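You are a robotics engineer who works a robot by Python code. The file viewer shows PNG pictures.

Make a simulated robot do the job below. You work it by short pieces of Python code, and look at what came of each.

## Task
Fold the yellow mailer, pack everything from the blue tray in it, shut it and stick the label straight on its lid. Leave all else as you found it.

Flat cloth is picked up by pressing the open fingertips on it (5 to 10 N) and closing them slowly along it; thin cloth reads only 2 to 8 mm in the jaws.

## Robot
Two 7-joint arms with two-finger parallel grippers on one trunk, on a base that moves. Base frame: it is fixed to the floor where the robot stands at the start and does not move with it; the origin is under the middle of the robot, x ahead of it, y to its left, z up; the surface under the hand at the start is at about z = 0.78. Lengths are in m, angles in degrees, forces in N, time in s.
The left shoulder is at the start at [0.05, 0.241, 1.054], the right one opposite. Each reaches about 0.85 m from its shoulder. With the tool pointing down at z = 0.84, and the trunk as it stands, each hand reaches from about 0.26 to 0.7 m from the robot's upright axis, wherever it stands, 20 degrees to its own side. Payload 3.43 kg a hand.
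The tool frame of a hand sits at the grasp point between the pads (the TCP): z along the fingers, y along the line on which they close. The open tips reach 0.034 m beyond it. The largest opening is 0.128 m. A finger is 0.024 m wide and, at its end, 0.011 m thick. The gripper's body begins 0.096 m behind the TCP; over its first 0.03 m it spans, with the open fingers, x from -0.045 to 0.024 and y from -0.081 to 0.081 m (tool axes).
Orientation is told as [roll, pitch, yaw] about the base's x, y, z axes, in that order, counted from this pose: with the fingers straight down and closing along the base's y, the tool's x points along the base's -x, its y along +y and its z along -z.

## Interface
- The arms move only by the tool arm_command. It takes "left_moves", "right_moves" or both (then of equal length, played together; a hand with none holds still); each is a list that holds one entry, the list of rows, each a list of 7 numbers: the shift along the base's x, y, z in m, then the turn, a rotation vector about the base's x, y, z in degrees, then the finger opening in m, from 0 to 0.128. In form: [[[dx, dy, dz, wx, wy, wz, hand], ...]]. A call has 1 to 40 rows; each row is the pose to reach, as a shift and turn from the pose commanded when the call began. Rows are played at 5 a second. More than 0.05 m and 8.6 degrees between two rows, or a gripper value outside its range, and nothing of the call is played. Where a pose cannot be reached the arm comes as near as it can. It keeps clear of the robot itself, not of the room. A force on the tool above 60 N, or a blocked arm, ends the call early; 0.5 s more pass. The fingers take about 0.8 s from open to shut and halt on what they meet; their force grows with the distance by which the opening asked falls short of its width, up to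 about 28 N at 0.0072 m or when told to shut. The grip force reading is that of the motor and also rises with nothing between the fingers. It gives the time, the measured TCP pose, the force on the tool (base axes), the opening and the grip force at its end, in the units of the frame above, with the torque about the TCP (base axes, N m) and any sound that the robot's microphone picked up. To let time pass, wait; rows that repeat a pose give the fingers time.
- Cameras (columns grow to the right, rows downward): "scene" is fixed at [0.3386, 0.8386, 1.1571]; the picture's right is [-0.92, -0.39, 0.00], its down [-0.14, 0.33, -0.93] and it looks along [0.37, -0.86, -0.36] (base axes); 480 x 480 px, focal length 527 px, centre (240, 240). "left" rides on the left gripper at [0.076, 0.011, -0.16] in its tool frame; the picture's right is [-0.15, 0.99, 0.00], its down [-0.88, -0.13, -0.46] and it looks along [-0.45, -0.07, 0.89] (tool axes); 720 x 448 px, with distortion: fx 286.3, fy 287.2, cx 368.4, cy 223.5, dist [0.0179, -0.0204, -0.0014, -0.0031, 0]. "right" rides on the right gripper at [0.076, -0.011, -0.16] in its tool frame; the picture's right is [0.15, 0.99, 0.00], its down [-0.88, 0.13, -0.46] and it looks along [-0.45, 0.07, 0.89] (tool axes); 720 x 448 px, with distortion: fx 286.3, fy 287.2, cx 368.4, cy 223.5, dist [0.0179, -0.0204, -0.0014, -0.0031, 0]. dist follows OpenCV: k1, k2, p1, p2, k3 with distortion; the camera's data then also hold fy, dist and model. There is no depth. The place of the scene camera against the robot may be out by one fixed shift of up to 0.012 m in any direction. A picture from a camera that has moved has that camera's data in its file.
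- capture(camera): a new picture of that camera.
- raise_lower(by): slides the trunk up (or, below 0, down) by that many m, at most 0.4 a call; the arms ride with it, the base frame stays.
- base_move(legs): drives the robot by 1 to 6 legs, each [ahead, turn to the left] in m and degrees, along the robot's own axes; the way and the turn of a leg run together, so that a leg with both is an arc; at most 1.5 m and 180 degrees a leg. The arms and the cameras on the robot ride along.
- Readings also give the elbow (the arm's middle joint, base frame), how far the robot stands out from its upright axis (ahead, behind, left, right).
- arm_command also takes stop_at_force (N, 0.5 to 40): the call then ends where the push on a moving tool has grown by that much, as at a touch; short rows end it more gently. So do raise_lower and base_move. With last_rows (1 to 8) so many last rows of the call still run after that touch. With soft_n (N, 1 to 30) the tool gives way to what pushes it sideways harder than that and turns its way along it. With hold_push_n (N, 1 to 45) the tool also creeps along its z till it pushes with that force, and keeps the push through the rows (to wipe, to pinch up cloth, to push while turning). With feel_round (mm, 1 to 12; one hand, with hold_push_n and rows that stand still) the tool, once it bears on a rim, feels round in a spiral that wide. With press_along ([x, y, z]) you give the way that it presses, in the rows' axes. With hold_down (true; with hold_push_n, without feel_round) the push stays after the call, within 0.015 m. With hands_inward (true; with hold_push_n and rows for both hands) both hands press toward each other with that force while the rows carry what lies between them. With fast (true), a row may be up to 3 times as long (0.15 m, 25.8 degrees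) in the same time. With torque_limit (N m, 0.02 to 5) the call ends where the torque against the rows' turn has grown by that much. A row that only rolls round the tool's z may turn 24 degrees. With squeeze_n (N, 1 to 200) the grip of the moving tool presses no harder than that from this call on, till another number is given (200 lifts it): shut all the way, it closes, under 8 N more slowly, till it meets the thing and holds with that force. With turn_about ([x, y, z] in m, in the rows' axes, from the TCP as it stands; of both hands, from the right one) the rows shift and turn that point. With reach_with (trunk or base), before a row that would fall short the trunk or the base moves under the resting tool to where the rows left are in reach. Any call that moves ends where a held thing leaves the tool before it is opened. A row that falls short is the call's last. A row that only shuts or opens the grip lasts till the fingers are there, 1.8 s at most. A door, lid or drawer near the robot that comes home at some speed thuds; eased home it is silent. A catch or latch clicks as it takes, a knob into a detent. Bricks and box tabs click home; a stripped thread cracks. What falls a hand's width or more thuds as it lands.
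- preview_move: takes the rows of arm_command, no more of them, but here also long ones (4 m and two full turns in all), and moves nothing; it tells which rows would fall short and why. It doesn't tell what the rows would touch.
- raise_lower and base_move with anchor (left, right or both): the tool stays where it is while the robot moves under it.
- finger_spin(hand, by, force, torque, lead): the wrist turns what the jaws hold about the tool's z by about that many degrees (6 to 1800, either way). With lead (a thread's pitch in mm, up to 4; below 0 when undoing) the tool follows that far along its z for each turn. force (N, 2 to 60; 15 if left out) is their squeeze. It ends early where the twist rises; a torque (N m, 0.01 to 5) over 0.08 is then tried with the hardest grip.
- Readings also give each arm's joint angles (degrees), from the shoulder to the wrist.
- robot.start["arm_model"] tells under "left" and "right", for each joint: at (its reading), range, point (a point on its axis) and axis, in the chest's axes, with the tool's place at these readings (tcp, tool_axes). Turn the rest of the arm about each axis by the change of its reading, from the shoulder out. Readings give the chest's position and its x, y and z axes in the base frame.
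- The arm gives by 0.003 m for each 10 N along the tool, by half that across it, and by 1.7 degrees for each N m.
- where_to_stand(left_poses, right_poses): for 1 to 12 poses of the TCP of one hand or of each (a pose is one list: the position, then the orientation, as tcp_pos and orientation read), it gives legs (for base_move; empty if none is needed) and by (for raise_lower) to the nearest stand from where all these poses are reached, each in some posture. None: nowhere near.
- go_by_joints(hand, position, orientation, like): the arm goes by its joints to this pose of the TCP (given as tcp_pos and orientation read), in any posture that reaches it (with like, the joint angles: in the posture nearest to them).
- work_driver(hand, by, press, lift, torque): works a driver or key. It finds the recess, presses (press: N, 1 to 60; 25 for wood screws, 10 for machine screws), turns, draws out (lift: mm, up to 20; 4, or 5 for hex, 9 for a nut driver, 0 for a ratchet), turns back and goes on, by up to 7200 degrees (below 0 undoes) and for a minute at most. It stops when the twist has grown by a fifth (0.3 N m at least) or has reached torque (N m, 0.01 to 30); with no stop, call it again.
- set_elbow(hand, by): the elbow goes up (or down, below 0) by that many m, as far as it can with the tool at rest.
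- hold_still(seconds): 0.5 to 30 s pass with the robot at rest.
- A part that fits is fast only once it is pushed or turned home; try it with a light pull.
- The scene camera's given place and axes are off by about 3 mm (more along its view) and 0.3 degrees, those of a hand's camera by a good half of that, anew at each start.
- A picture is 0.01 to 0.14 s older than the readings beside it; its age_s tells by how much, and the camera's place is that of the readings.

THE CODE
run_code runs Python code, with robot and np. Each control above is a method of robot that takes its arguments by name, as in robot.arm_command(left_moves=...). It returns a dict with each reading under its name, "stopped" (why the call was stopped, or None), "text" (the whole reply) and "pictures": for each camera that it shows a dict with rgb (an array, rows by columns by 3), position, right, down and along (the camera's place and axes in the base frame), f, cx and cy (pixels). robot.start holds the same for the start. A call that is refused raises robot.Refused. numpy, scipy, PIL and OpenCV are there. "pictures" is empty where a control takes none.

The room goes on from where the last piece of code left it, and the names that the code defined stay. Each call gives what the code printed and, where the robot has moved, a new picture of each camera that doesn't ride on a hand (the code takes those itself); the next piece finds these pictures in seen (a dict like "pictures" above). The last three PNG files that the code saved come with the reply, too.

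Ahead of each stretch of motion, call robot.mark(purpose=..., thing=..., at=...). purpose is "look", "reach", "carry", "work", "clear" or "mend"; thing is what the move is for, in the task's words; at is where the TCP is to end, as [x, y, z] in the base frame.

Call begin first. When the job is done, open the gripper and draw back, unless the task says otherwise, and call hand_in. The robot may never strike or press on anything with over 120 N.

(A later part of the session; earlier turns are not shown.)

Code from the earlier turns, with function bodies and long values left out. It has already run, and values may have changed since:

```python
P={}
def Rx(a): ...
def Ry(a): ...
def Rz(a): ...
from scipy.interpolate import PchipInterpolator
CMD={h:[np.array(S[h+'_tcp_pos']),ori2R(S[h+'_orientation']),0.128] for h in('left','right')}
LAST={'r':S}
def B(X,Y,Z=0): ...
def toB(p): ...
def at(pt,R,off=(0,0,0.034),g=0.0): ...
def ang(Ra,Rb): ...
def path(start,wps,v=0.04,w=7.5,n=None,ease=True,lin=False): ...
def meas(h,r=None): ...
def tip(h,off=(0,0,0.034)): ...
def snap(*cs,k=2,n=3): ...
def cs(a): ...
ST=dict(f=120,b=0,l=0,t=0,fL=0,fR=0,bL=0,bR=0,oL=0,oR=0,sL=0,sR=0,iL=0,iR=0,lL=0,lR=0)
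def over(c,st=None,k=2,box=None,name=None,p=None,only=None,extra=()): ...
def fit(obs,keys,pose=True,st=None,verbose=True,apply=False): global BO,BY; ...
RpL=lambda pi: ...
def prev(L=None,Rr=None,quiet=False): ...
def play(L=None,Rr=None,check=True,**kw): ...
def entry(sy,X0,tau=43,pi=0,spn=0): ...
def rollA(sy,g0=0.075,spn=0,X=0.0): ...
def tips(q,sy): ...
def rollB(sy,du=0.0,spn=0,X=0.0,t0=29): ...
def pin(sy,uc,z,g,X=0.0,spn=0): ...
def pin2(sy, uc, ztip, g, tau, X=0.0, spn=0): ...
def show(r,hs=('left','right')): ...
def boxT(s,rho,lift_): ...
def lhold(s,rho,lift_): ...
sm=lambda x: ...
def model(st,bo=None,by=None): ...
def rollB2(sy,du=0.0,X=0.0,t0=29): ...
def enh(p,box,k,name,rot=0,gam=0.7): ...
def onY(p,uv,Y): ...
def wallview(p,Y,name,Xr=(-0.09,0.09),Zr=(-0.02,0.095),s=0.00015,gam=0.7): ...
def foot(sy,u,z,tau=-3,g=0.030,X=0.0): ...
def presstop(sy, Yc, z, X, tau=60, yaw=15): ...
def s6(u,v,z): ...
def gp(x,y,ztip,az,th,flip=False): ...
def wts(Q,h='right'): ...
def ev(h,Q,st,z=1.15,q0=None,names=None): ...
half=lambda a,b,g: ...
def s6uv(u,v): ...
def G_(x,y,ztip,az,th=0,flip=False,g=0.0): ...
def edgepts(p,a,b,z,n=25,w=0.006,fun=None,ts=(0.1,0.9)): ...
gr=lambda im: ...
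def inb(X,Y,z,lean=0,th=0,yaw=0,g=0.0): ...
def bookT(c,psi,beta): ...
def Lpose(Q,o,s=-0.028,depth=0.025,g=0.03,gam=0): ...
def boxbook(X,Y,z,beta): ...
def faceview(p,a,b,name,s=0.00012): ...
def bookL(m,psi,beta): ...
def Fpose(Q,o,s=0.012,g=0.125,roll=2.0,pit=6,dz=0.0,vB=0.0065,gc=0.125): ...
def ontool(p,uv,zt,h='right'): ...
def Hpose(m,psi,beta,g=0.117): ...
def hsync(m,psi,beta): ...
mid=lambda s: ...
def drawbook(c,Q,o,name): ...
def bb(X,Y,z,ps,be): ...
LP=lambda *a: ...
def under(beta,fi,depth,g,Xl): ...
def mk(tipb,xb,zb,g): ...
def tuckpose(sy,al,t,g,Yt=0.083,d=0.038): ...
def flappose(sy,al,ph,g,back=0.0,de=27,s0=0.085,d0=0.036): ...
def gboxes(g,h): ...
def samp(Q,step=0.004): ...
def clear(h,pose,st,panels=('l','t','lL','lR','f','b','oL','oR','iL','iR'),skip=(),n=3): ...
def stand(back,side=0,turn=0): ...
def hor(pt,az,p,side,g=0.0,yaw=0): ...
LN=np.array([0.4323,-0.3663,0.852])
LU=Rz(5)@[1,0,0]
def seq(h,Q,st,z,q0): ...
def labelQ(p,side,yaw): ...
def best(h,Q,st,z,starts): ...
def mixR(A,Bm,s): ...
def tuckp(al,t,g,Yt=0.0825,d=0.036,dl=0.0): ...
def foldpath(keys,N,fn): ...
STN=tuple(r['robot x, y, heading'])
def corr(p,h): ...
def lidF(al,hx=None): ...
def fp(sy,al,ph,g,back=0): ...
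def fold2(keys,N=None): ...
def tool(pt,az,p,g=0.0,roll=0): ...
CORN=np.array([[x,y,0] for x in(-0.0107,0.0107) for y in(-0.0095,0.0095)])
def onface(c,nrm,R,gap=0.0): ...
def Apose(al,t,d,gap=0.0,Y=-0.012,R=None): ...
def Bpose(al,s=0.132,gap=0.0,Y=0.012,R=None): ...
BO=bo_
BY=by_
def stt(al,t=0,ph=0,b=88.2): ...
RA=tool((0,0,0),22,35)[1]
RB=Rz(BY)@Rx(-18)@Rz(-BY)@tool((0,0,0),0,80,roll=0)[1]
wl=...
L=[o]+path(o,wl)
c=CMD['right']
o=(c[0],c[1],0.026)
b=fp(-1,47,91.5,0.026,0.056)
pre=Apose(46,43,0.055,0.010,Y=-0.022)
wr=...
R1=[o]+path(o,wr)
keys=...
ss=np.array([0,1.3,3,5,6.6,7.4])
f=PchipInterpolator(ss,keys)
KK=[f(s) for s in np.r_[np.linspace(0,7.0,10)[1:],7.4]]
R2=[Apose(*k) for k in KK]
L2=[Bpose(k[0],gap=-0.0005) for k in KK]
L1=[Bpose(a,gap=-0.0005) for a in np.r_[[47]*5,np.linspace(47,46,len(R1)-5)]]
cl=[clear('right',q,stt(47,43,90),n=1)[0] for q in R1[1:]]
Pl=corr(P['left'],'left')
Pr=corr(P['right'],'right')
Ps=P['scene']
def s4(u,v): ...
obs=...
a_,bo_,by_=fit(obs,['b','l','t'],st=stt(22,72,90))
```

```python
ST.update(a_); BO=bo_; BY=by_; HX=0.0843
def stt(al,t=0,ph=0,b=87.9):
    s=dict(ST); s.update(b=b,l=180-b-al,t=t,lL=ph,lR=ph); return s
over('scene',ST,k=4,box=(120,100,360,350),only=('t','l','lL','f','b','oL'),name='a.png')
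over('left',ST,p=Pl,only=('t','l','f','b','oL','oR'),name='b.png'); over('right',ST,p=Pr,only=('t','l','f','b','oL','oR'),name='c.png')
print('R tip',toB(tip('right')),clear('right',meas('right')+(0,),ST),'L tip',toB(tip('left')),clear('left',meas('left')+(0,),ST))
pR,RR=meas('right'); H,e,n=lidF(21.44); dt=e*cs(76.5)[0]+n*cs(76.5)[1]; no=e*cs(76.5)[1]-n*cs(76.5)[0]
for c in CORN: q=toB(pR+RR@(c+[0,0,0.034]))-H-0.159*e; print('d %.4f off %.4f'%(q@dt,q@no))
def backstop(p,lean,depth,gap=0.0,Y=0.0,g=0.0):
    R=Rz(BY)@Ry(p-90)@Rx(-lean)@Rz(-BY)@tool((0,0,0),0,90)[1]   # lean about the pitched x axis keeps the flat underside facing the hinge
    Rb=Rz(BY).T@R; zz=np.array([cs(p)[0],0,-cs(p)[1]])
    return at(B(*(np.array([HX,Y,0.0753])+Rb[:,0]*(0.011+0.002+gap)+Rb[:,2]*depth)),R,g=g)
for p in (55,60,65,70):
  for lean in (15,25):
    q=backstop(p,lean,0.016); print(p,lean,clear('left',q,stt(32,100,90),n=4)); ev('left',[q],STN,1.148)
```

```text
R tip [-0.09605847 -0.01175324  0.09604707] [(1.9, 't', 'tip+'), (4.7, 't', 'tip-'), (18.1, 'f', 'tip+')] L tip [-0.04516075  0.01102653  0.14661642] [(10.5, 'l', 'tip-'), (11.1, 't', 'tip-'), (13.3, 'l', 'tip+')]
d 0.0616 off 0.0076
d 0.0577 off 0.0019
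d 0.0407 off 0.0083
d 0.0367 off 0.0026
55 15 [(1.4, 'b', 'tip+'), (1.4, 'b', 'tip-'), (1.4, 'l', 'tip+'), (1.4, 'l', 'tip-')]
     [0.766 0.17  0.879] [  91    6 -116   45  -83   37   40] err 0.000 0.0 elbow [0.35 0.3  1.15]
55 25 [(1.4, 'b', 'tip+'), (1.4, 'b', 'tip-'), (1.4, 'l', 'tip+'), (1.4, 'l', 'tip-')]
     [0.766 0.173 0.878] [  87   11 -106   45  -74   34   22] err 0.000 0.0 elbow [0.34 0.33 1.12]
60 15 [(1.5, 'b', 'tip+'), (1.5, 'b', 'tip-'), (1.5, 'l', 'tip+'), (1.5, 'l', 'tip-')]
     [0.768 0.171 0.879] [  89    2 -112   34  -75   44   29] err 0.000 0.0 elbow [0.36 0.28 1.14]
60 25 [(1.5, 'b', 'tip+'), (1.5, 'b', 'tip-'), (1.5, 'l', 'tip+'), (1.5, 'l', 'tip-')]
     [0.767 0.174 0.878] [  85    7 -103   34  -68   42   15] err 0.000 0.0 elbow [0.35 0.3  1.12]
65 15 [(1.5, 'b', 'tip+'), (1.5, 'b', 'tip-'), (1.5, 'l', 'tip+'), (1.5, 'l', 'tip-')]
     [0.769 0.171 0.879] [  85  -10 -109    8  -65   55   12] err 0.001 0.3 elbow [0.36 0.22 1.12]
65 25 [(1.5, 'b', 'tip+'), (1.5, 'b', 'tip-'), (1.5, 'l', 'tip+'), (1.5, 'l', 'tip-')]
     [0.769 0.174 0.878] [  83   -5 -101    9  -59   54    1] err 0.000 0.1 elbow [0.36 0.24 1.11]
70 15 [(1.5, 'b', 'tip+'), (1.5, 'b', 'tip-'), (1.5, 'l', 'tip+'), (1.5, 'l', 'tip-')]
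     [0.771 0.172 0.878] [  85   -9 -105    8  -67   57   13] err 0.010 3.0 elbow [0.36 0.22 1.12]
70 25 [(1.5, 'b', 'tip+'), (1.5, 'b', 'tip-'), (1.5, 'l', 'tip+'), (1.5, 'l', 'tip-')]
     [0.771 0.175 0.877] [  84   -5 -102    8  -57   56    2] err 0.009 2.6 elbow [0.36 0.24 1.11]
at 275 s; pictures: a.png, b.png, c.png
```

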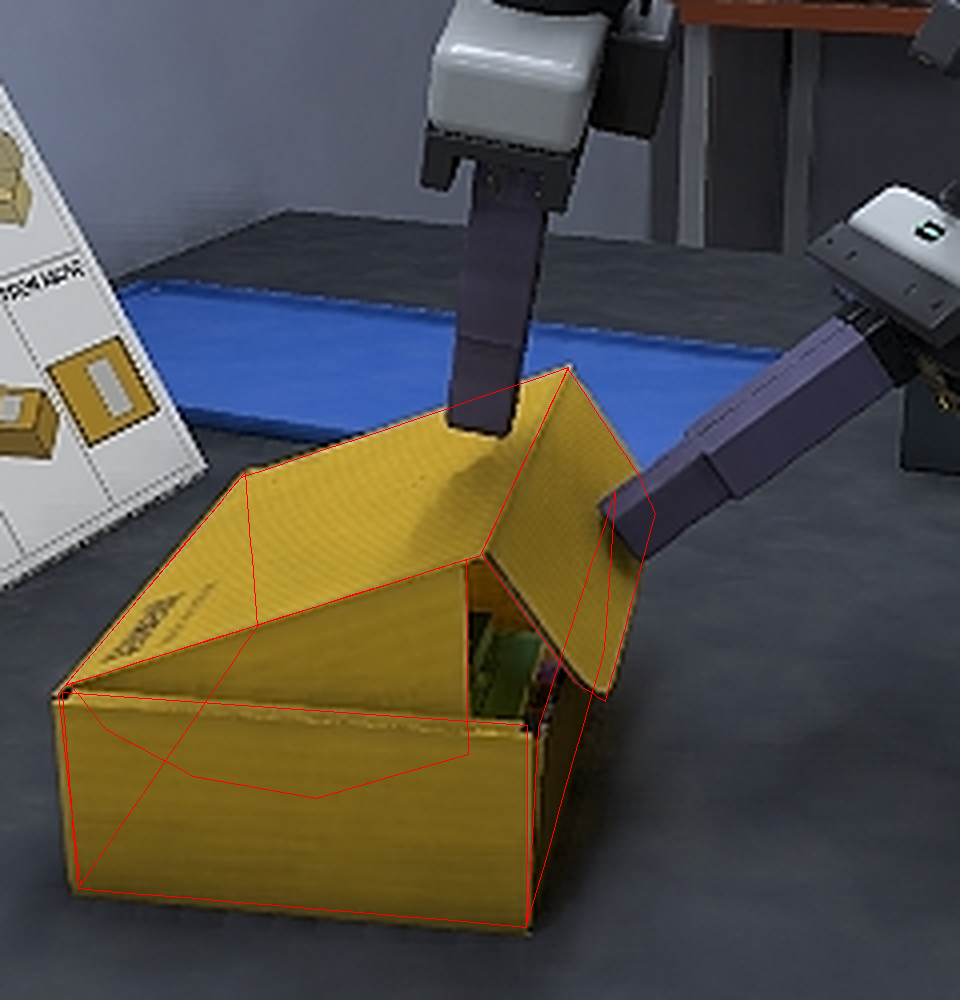

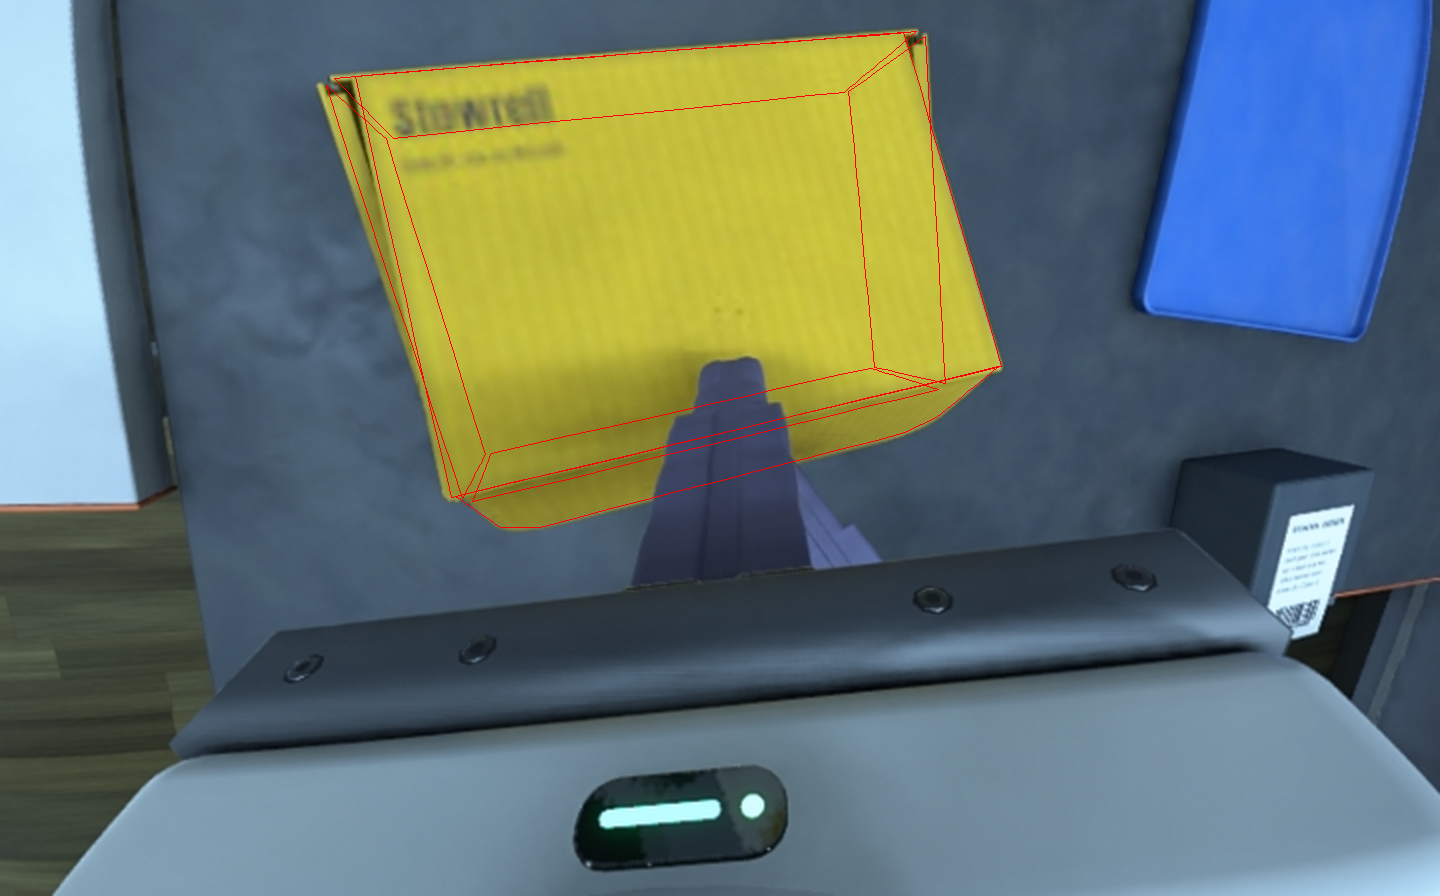

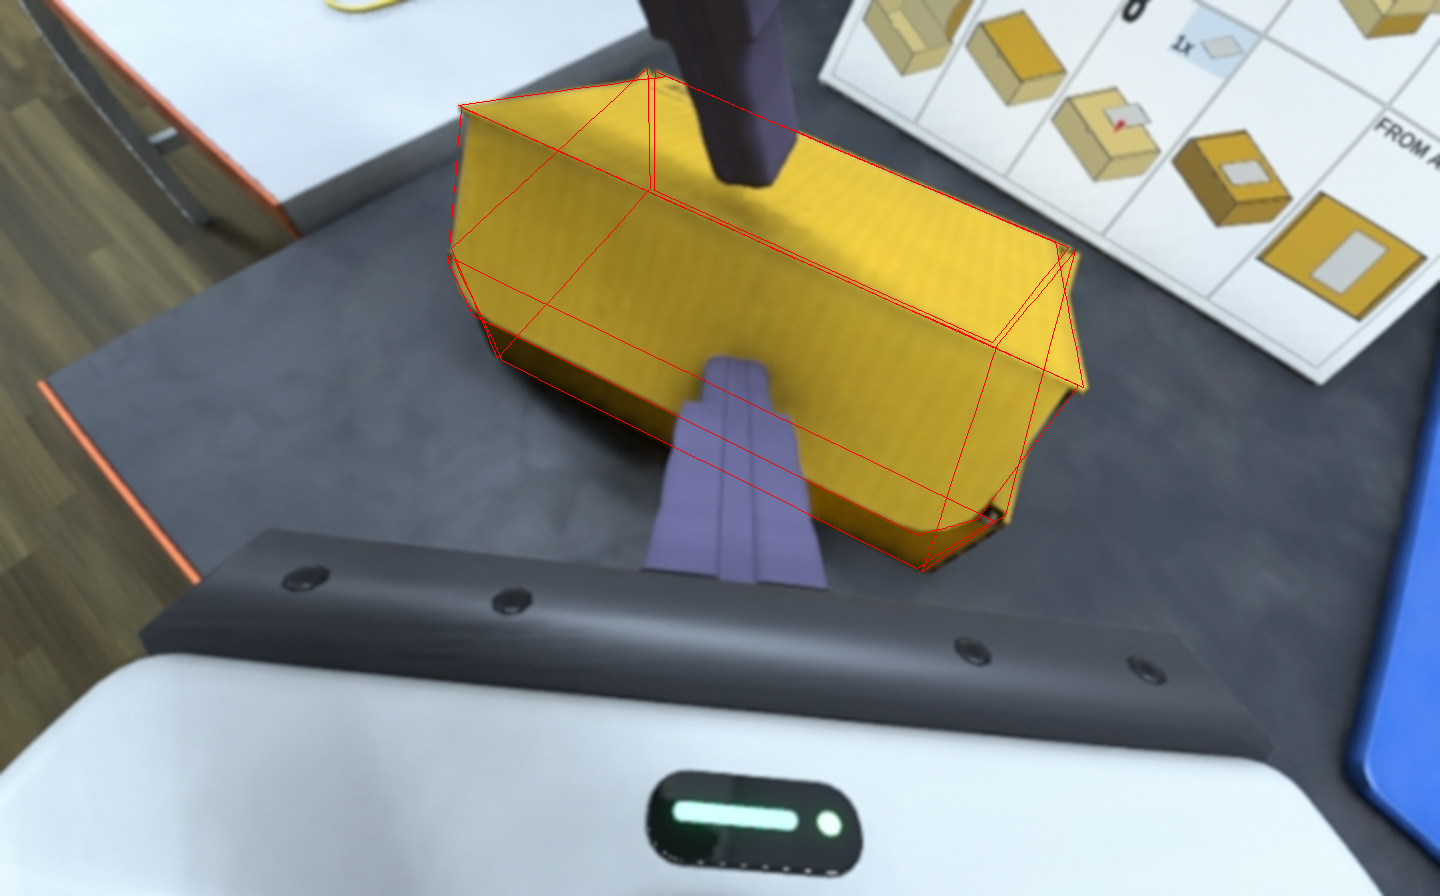

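```python
RA=CMD['right'][1]
bs=backstop(58,12,0.019,gap=-0.0005,g=0.04); bs1=backstop(58,12,0.004,gap=0.012,g=0.04)
c=CMD['left']; tb=toB(tip('left'))
L1=path(c,[at(B(0.03,0.008,0.135),mixR(c[1],bs[1],0.55),g=0.03),bs1+(0.035,),bs+(0.012,)])
print(len(L1),[clear('left',q,ST,n=1)[0][0] for q in L1])
a0=Apose(21.44,76.5,0.049,0,Y=-0.012); print('start mismatch',(Rz(BY).T@(a0[0]-CMD['right'][0])).round(4))
keys=np.array([(21.44,76.5,0.049,-0.001),(27,83,0.049,-0.0015),(30.5,95,0.049,-0.003),(30,106,0.049,-0.004)]); ss=np.array([0,1,2,3.])
f=PchipInterpolator(ss,keys); KK=[f(s) for s in (0.2,0.6,1.0,1.4,1.8,2.2,2.6,2.9,3)]
R2=[Apose(*k) for k in KK]
print([ (np.round(toB(model(stt(k[0],k[1],90))['t'][3])[[0,2]],4).tolist()) for k in KK])
for al in (26,24,22,21): print(al,clear('right',Apose(al,106,0.049,-0.002),stt(al,106,90),panels=('f',),n=1),toB(model(stt(al,106,90))['t'][3]).round(4))
print(clear('left',bs,stt(31,100,90),panels=('l',),n=6))
ok=prev(L1+[bs]*len(R2),[tuple(CMD['right'])]*len(L1)+R2)
```

```text
7 [16.8, 22.1, 22.1, 14.6, 12.4, 5.0, 1.0]
start mismatch [-0.0012  0.0006  0.0007]
[[-0.1035, 0.079], [-0.1007, 0.0848], [-0.0971, 0.0888], [-0.0921, 0.0916], [-0.0861, 0.0928], [-0.0807, 0.0909], [-0.0756, 0.0886], [-0.0718, 0.0868], [-0.0706, 0.0861]]
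26 [(13.2, 'f', 'tip-')] [-0.071   0.097   0.0752]
24 [(7.7, 'f', 'tip-')] [-0.0709  0.097   0.0698]
22 [(2.1, 'f', 'tip-')] [-0.0706  0.097   0.0644]
21 [(-0.3, 'f', 'tip-')] [-0.0704  0.097   0.0617]
[(0.9, 'l', 'tip+'), (0.9, 'l', 'tip-'), (7.6, 'l', 'fin-'), (12.6, 'l', 'fin+'), (19.2, 'l', 'body'), (40.2, 'l', 'rail')]
16 rows: every row is in reach
at 275 s; pictures: scene
```

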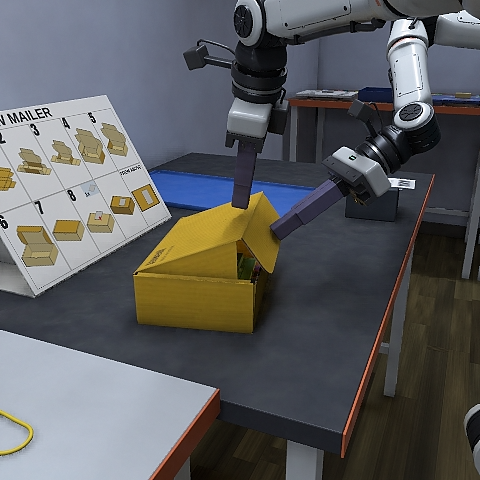

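```python
robot.mark(purpose='work',thing='back the mailer and fold its tuck in over the front wall',at=[float(x) for x in R2[-1][0]])
r=play(L1+[bs]*len(R2),[tuple(CMD['right'])]*len(L1)+R2)
snap('scene','left','right')
over('scene',stt(30,106,90),k=4,box=(120,100,360,350),only=('t','l','lL','f','b','oL'))
over('right',stt(30,106,90),p=corr(P['right'],'right'),only=('t','l','f','b','oL','oR'))
```

```text
t 278.7 stopped: None
  left [0.7677, 0.1711, 0.8786] [12.1, 32.0, -166.3] F [2.3, 0.7, 2.5] M [-0.01, -0.08, 0.04] open 0.0402 0.0 q [89, 1, -113, 36, -82, 43, 36]
  right [0.5949, 0.1002, 0.9114] [0.0, 55.2, -145.0] F [-4.8, -3.1, 3.2] M [0.03, -0.07, -0.06] open 0.0 20.7 q [100, 19, -121, 109, -156, 54, 104]
  ! right off the aim by [-0.0018 -0.0018  0.0016] 0.4
at 279 s; pictures: scene, left.png, scene.png, right.png
```

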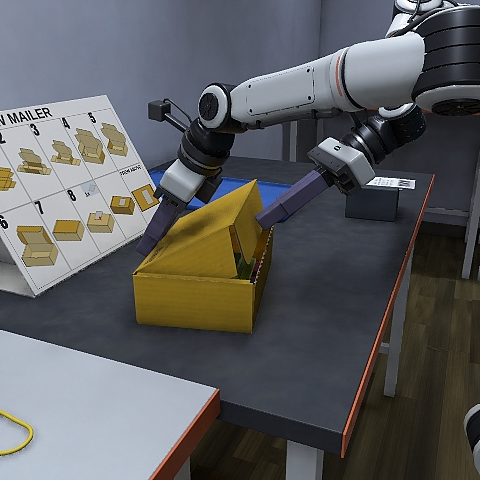

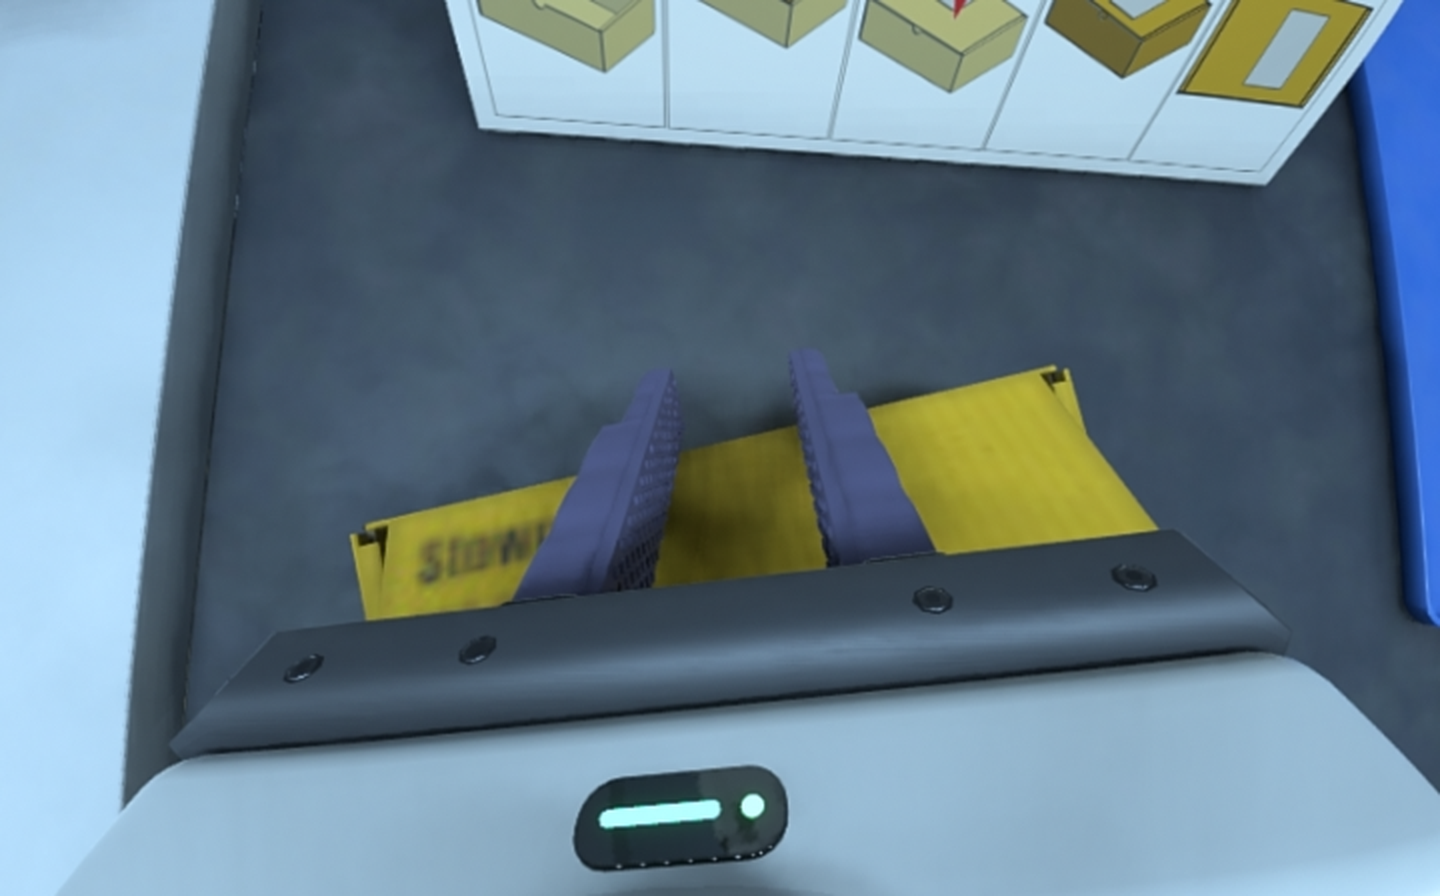

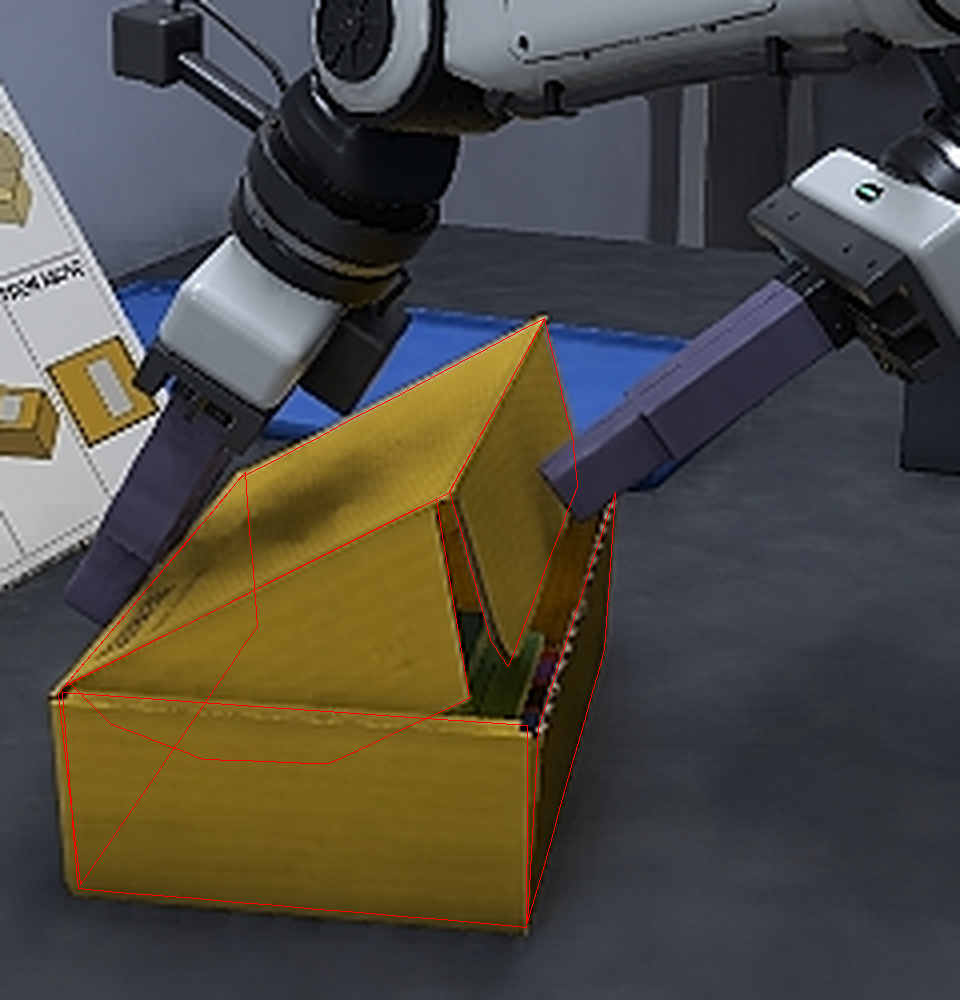

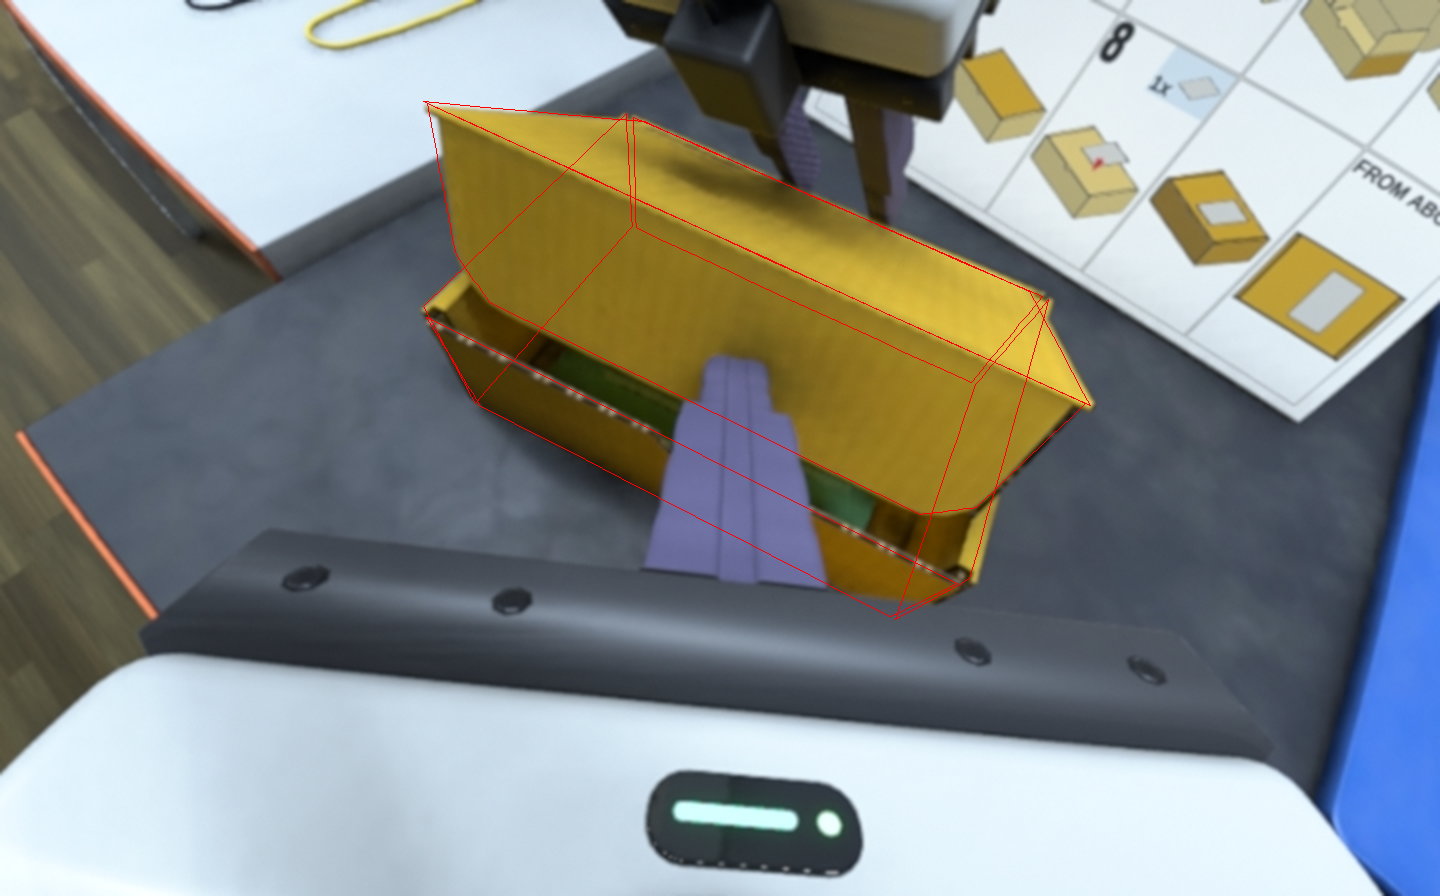

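```python
RB=Rz(BY)@Rx(-15)@Rz(-BY)@tool((0,0,0),0,78)[1]
R3=[Apose(al,t,0.049,g_) for al,t,g_ in((29,106,-0.004),(27,106,-0.004),(25,105,-0.004),(23.3,103.5,-0.0035),(22.3,101.5,-0.003),(22,100.5,-0.002))]
print([clear('right',q,stt(22,100,90),panels=('f',),n=1)[0][0] for q in R3])
c=CMD['left']; top_=Bpose(22.3,0.128,0.001,Y=0.012)
L3=[tuple(c)]*5+path(c,[backstop(58,12,-0.012,gap=0.012,g=0.03)+(0.025,),at(B(0.02,0.01,0.128),mixR(c[1],RB,0.7),g=0.005),Bpose(22.3,0.124,0.012,Y=0.012)+(0.03,),top_+(0.012,)])
print(len(L3),[clear('left',q,stt(22.5,100,90),n=1)[0][0] for q in L3])
robot.mark(purpose='work',thing='slide the tuck into the mailer',at=[float(x) for x in R3[-1][0]])
r=play(L3,R3)
snap('scene','left','right')
over('scene',stt(22.3,98,90),k=4,box=(120,100,360,350),only=('t','l','lL','f','b','oL'))
```

```text
[21.4, 15.9, 10.5, 6.0, 3.7, 3.3]
12 [0.9, 0.9, 0.9, 0.9, 0.9, 7.3, 15.7, 17.6, 14.4, 13.9, 8.4, 2.7]
t 281.6 stopped: None
  left [0.6422, 0.1595, 0.9481] [15.4, 11.7, -163.1] F [0.4, 0.3, 0.1] M [0.03, 0.01, -0.01] open 0.0 21.9 q [104, 17, -111, 67, -70, 61, 49]
  right [0.5872, 0.0989, 0.8899] [0.0, 55.0, -145.2] F [-1.6, -0.4, -0.6] M [-0.05, 0.02, -0.02] open 0.0 20.1 q [98, 18, -122, 109, -159, 55, 106]
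at 282 s; pictures: scene, left.png, right.png, scene.png
```

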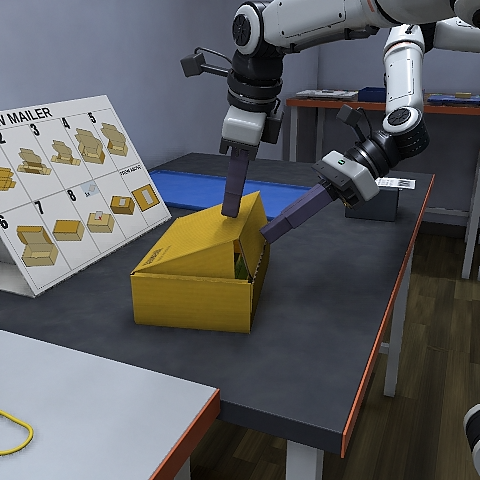

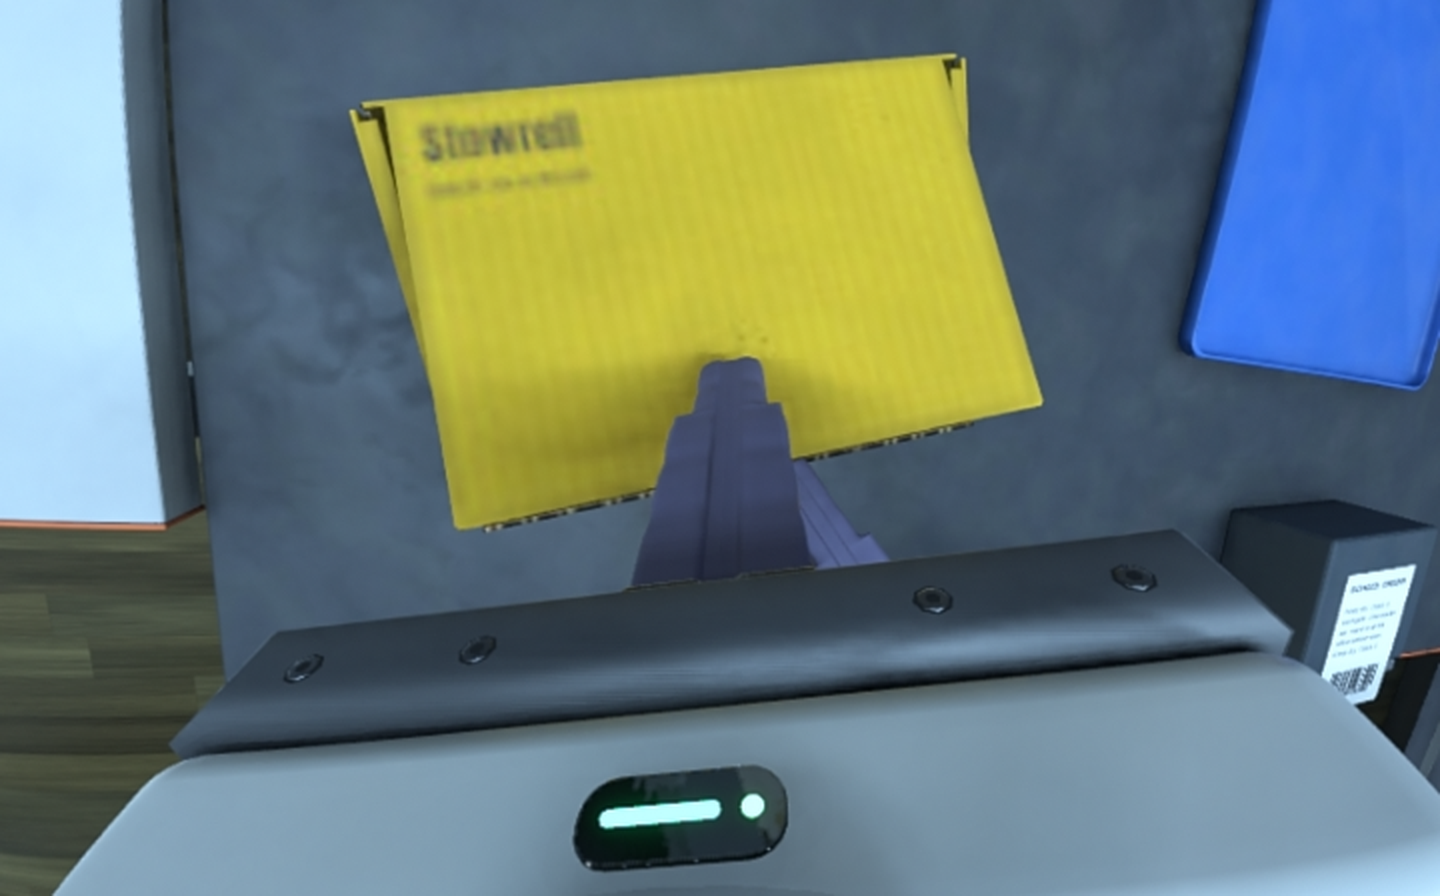

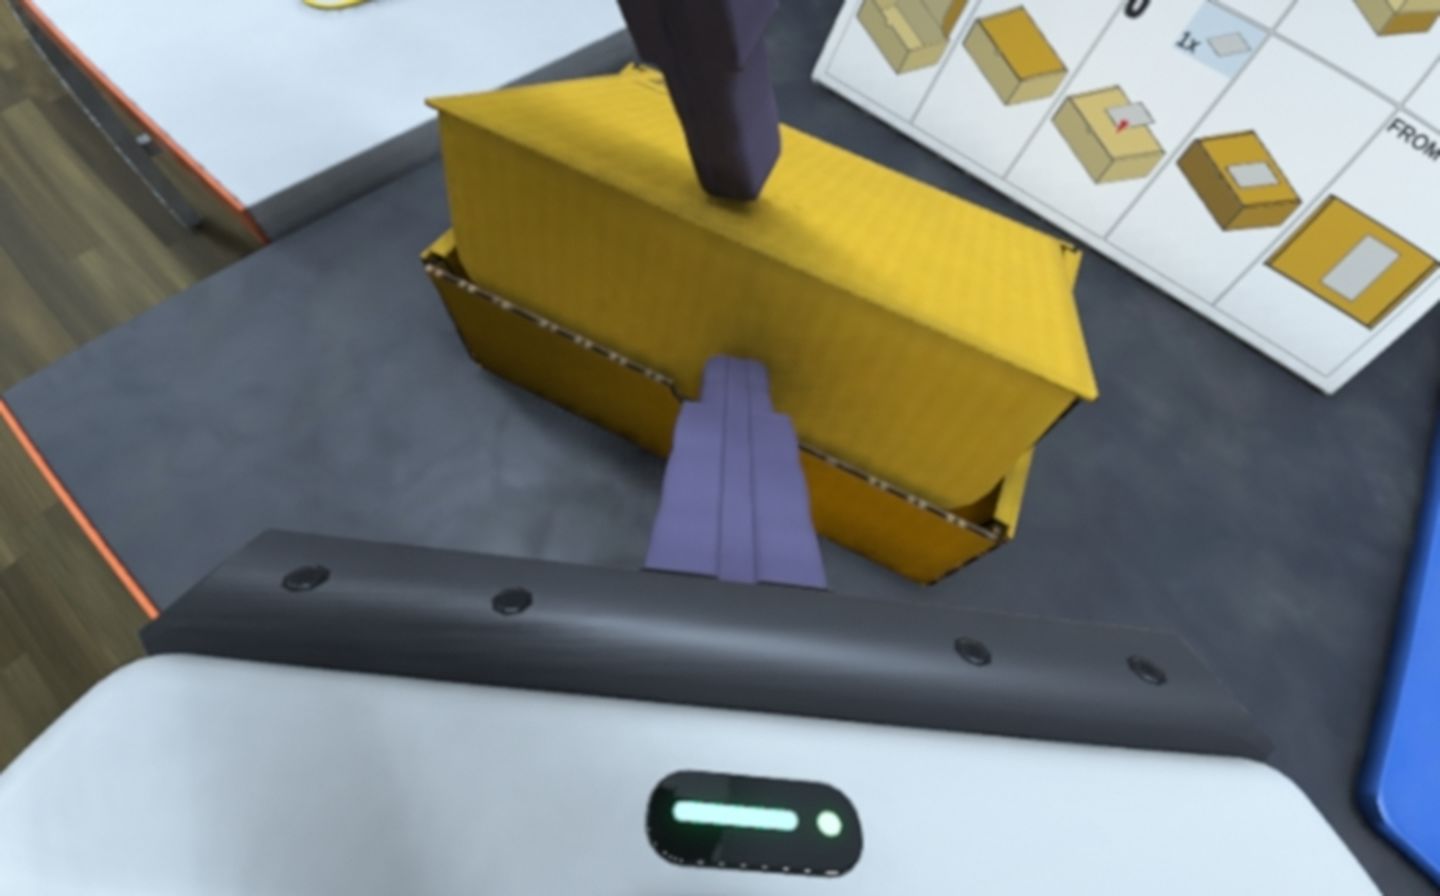

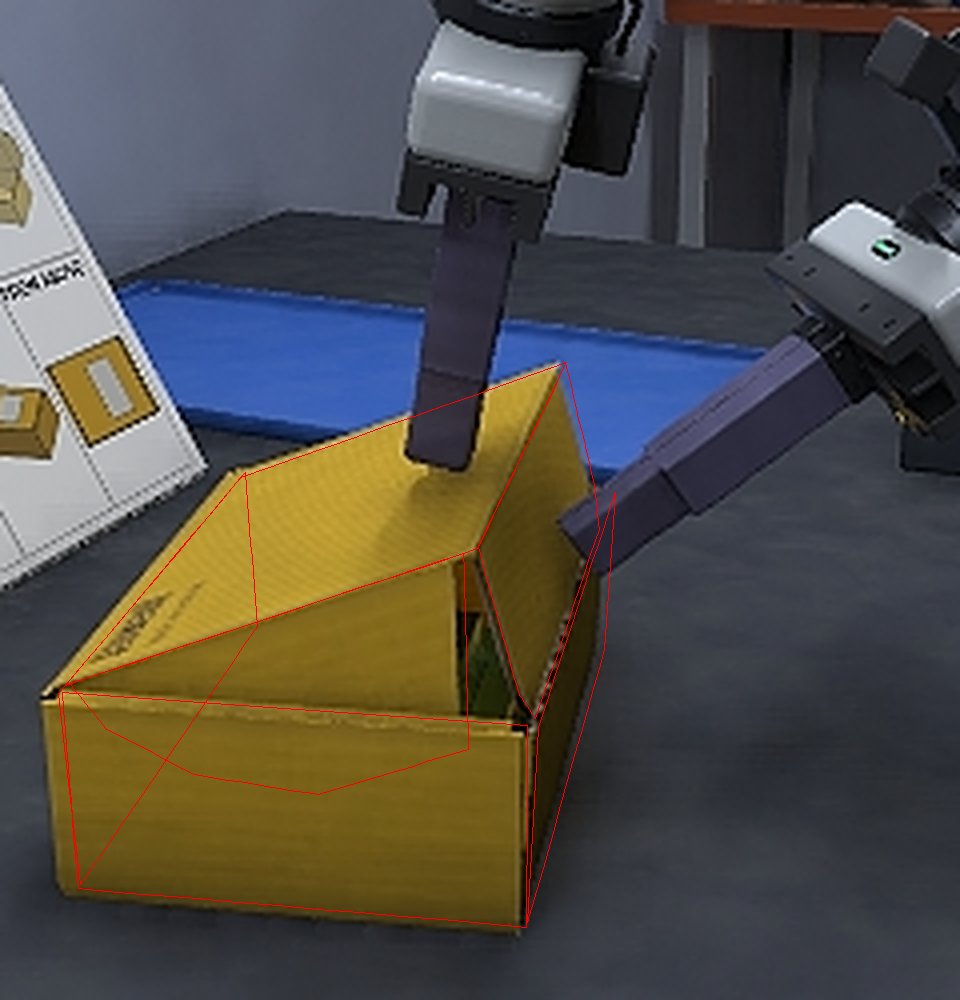

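```python
c=CMD['right']; t0_=tip('right'); print(t0_)
def toLabel(side,yaw,p,pre=0.055):
    ud=Rz(5+yaw)@[1,0,0]; pk=LN+0.013*LU; G=hor(pk-pre*ud+[0,0,0.003],5,p,side,0.03,yaw); Rg=G[1]
    return [at(t0_+Rz(BY)@[-0.018,-0.012,0.008],c[1])+(0.015,),at([0.565,-0.03,0.905],mixR(c[1],Rg,0.25),g=0.0),at([0.525,-0.19,0.925],mixR(c[1],Rg,0.6),g=0.01),at([0.445,-0.32,0.915],mixR(c[1],Rg,0.92),g=0.025),G+(0.025,)],hor(pk,5,p,side,0.03,yaw)
for side in (-1,1):
  for yaw in (20,30,40):
    w,pk_=toLabel(side,yaw,5); Q=path(c,w)+[pk_]
    print(side,yaw,end=' '); prev(None,Q)
```

```text
[0.61006997 0.11479504 0.8703984 ]
-1 20 20 rows: right hand would fall short: row 3, 4, 5, 6, 7, 8, 9, 10 (row 3: joint 5 at its end (1 is at the shoulder); short by 0.006 m and 1.0 degrees; another posture of the arm reaches the last pose; with reach_with the robot looks for a place from which the rows are in reach)
-1 30 20 rows: right hand would fall short: row 4, 5, 6, 7, 8 (row 4: joint 5 at its end (1 is at the shoulder); short by 0.044 m and 7.0 degrees; another posture of the arm reaches the last pose; with reach_with the robot looks for a place from which the rows are in reach)
-1 40 20 rows: every row is in reach
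1 20 20 rows: right hand would fall short: row 4, 5, 6, 7, 8, 9, 10, 11, 12, 13, 14, 15, 16, 17, 18, 19, 20 (row 4: joint 5 at its end (1 is at the shoulder); short by 0.013 m and 2.0 degrees; another posture of the arm reaches the last pose; with reach_with the robot looks for a place from which the rows are in reach)
1 30 20 rows: right hand would fall short: row 4, 5, 6, 7, 8, 9, 10, 11, 12, 13, 14, 15, 16, 17, 18, 19, 20 (row 4: joint 5 at its end (1 is at the shoulder); short by 0.022 m and 4.0 degrees; another posture of the arm reaches the last pose; with reach_with the robot looks for a place from which the rows are in reach)
1 40 20 rows: right hand would fall short: row 4, 5, 6, 7, 8, 9, 10, 11, 12, 13, 14, 15, 16, 17, 18, 19, 20 (row 4: joint 5 at its end (1 is at the shoulder); short by 0.042 m and 7.0 degrees; another posture of the arm reaches the last pose; with reach_with the robot looks for a place from which the rows are in reach)
at 282 s; pictures: scene
```

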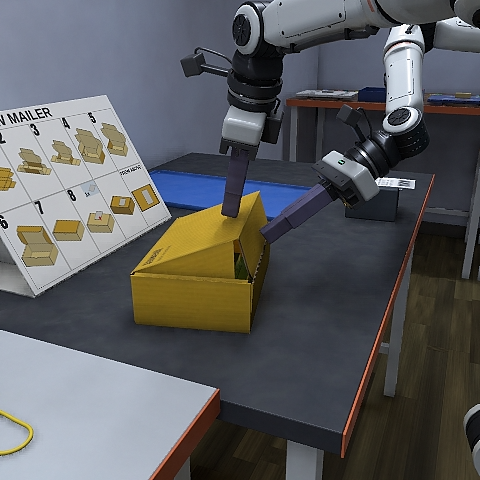

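```python
def toLabel2(side,yaw,p,azm,pre=0.055):
    ud=Rz(5+yaw)@[1,0,0]; pk=LN+0.013*LU; G=hor(pk-pre*ud+[0,0,0.003],5,p,side,0.03,yaw); Rg=G[1]
    def W(pt,az,pp,roll,g): return at(pt,tool((0,0,0),az-BY,pp,roll=roll)[1],g=g)
    sg=-side
    return [at(t0_+Rz(BY)@[-0.018,-0.012,0.008],c[1])+(0.015,),W([0.575,-0.01,0.905],azm[0],32,sg*22,0),W([0.53,-0.18,0.925],azm[1],22,sg*55,0.01),W([0.445,-0.32,0.915],azm[2],10,sg*83,0.025),G+(0.025,)],hor(pk,5,p,side,0.03,yaw)
print(ang(tool((0,0,0),35-BY,0,roll=90)[1],hor(LN,5,0,-1,0,30)[1]))
def carry(side,yaw,p2):
    pk=LN+0.013*LU; pl=B(-0.04,0,0.097)
    return [hor(pk+[-0.015,0,0.06],5,5,side,0,yaw),hor(pk*0.67+pl*0.33+[0.02,0,0.06],7,8,side,0,yaw),hor(pk*0.33+pl*0.67+[0,0,0.05],10,10,side,0,yaw),hor(pl+[0,0,0.03],BY,p2,side,0,yaw),hor(pl,BY,p2,side,0,yaw)]
for yaw,azm in ((30,(48,52,42)),(30,(55,58,44)),(35,(50,55,46)),(40,(45,50,47))):
    w,pk_=toLabel2(-1,yaw,5,azm); Q=path(c,w)+[pk_]
    print('== yaw',yaw,azm); prev(None,Q+carry(-1,yaw,12))
    wv,mg,tr,qs=seq('right',Q+path(pk_,carry(-1,yaw,12)),STN,1.148,LAST['r']['right_joint angles'])
    print(round(wv,1),round(mg),round(tr),'max step',np.abs(np.diff(qs,axis=0)).max(0).round()); print(qs[[3,6,9,12,15,len(Q)-1,len(Q)+4,len(Q)+10,-1]].round().astype(int).tolist())
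```

```text
1.3324762394814432e-14
== yaw 30 (48, 52, 42)
25 rows: every row is in reach
0.0 3 1144 max step [23. 16. 26.  7. 13. 12. 20.]
[[58, 47, -76, 126, -157, 56, 71], [50, 80, -72, 134, -150, 23, 82], [63, 104, -97, 132, -147, -10, 93], [61, 119, -114, 127, -141, -38, 95], [61, 119, -129, 116, -138, -58, 98], [55, 102, -135, 108, -120, -70, 89], [54, 113, -119, 127, -119, -50, 89], [66, 73, -112, 133, -54, -44, 33], [69, 29, -106, 99, -30, -45, 26]]
== yaw 30 (55, 58, 44)
26 rows: every row is in reach
0.0 0 1388 max step [22. 17. 25.  7. 52. 14. 49.]
[[74, 48, -94, 124, -156, 47, 78], [79, 78, -101, 129, -135, 15, 66], [110, 105, -133, 127, -40, 19, -19], [109, 132, -133, 125, -31, 35, -24], [97, 139, -134, 119, -5, 44, -41], [112, 143, -147, 108, -6, 46, -40], [96, 132, -139, 127, 20, 30, -57], [87, 69, -135, 133, 125, 51, -141], [81, 24, -120, 99, 150, 51, -141]]
== yaw 35 (50, 55, 46)
25 rows: every row is in reach
0.0 3 1177 max step [29. 17. 25.  7. 15. 14. 23.]
[[64, 48, -82, 125, -157, 52, 74], [60, 80, -82, 132, -144, 19, 77], [33, 104, -71, 129, -138, -17, 86], [30, 114, -93, 124, -131, -50, 87], [28, 111, -107, 112, -128, -71, 91], [29, 99, -111, 104, -121, -76, 92], [31, 109, -100, 123, -119, -58, 92], [46, 77, -89, 130, -61, -32, 38], [59, 32, -92, 98, -33, -32, 18]]
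== yaw 40 (45, 50, 47)
25 rows: every row is in reach
0.0 2 1346 max step [72. 15. 76.  7. 13. 12. 23.]
[[56, 45, -74, 126, -160, 59, 71], [46, 78, -68, 135, -155, 28, 86], [75, 104, -107, 133, -156, -6, 101], [68, 120, -117, 124, -154, -39, 108], [69, 119, -130, 109, -151, -60, 111], [62, 101, -136, 99, -133, -71, 102], [59, 112, -117, 118, -137, -52, 108], [70, 77, -113, 127, -75, -31, 56], [72, 32, -109, 95, -46, -31, 43]]
at 282 s; pictures: scene
```

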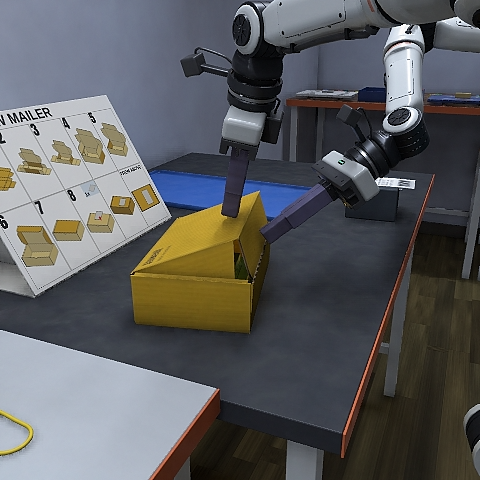

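```python
BO=B(0.004,0,0)
YAW=30
w,pk_=toLabel2(-1,YAW,5,(48,52,42)); Q=[tuple(c)]+path(c,w)
sB=float((toB(tip('left'))-lidF(22)[0])@lidF(22)[1]); print(sB)
L=[Bpose(a,sB,0) for a in (21,18.5,15.5,12.5,9.5,6.5,3.5,1,-0.7,-1.5)]
print([clear('right',q,stt(22,98,90),n=1)[0][0] for q in Q[:6]])
robot.mark(purpose='work',thing='press the mailer lid shut; right hand reaches for the label',at=[float(x) for x in L[-1][0]])
r=play(L,Q)
print(toB(tip('left')))
snap('scene','left','right')
```

```text
0.13210699116661762
[1.9, 7.3, 20.1, 34.0, 51.2, 72.0]
t 286.2 stopped: None
  left [0.6276, 0.1556, 0.8917] [15.4, 11.7, -163.2] F [0.5, 0.1, 1.6] M [-0.02, 0.0, -0.01] open 0.0 22.0 q [100, 18, -114, 72, -74, 54, 52]
  right [0.3716, -0.4154, 0.8579] [-85.6, -2.4, 125.0] F [0.2, -0.2, -0.3] M [0.01, -0.03, 0.01] open 0.0321 0.1 q [43, 102, -133, 104, -120, -82, 88]
[-0.04958794  0.01414752  0.07760182]
at 286 s; pictures: scene, scene.png, left.png, right.png
```

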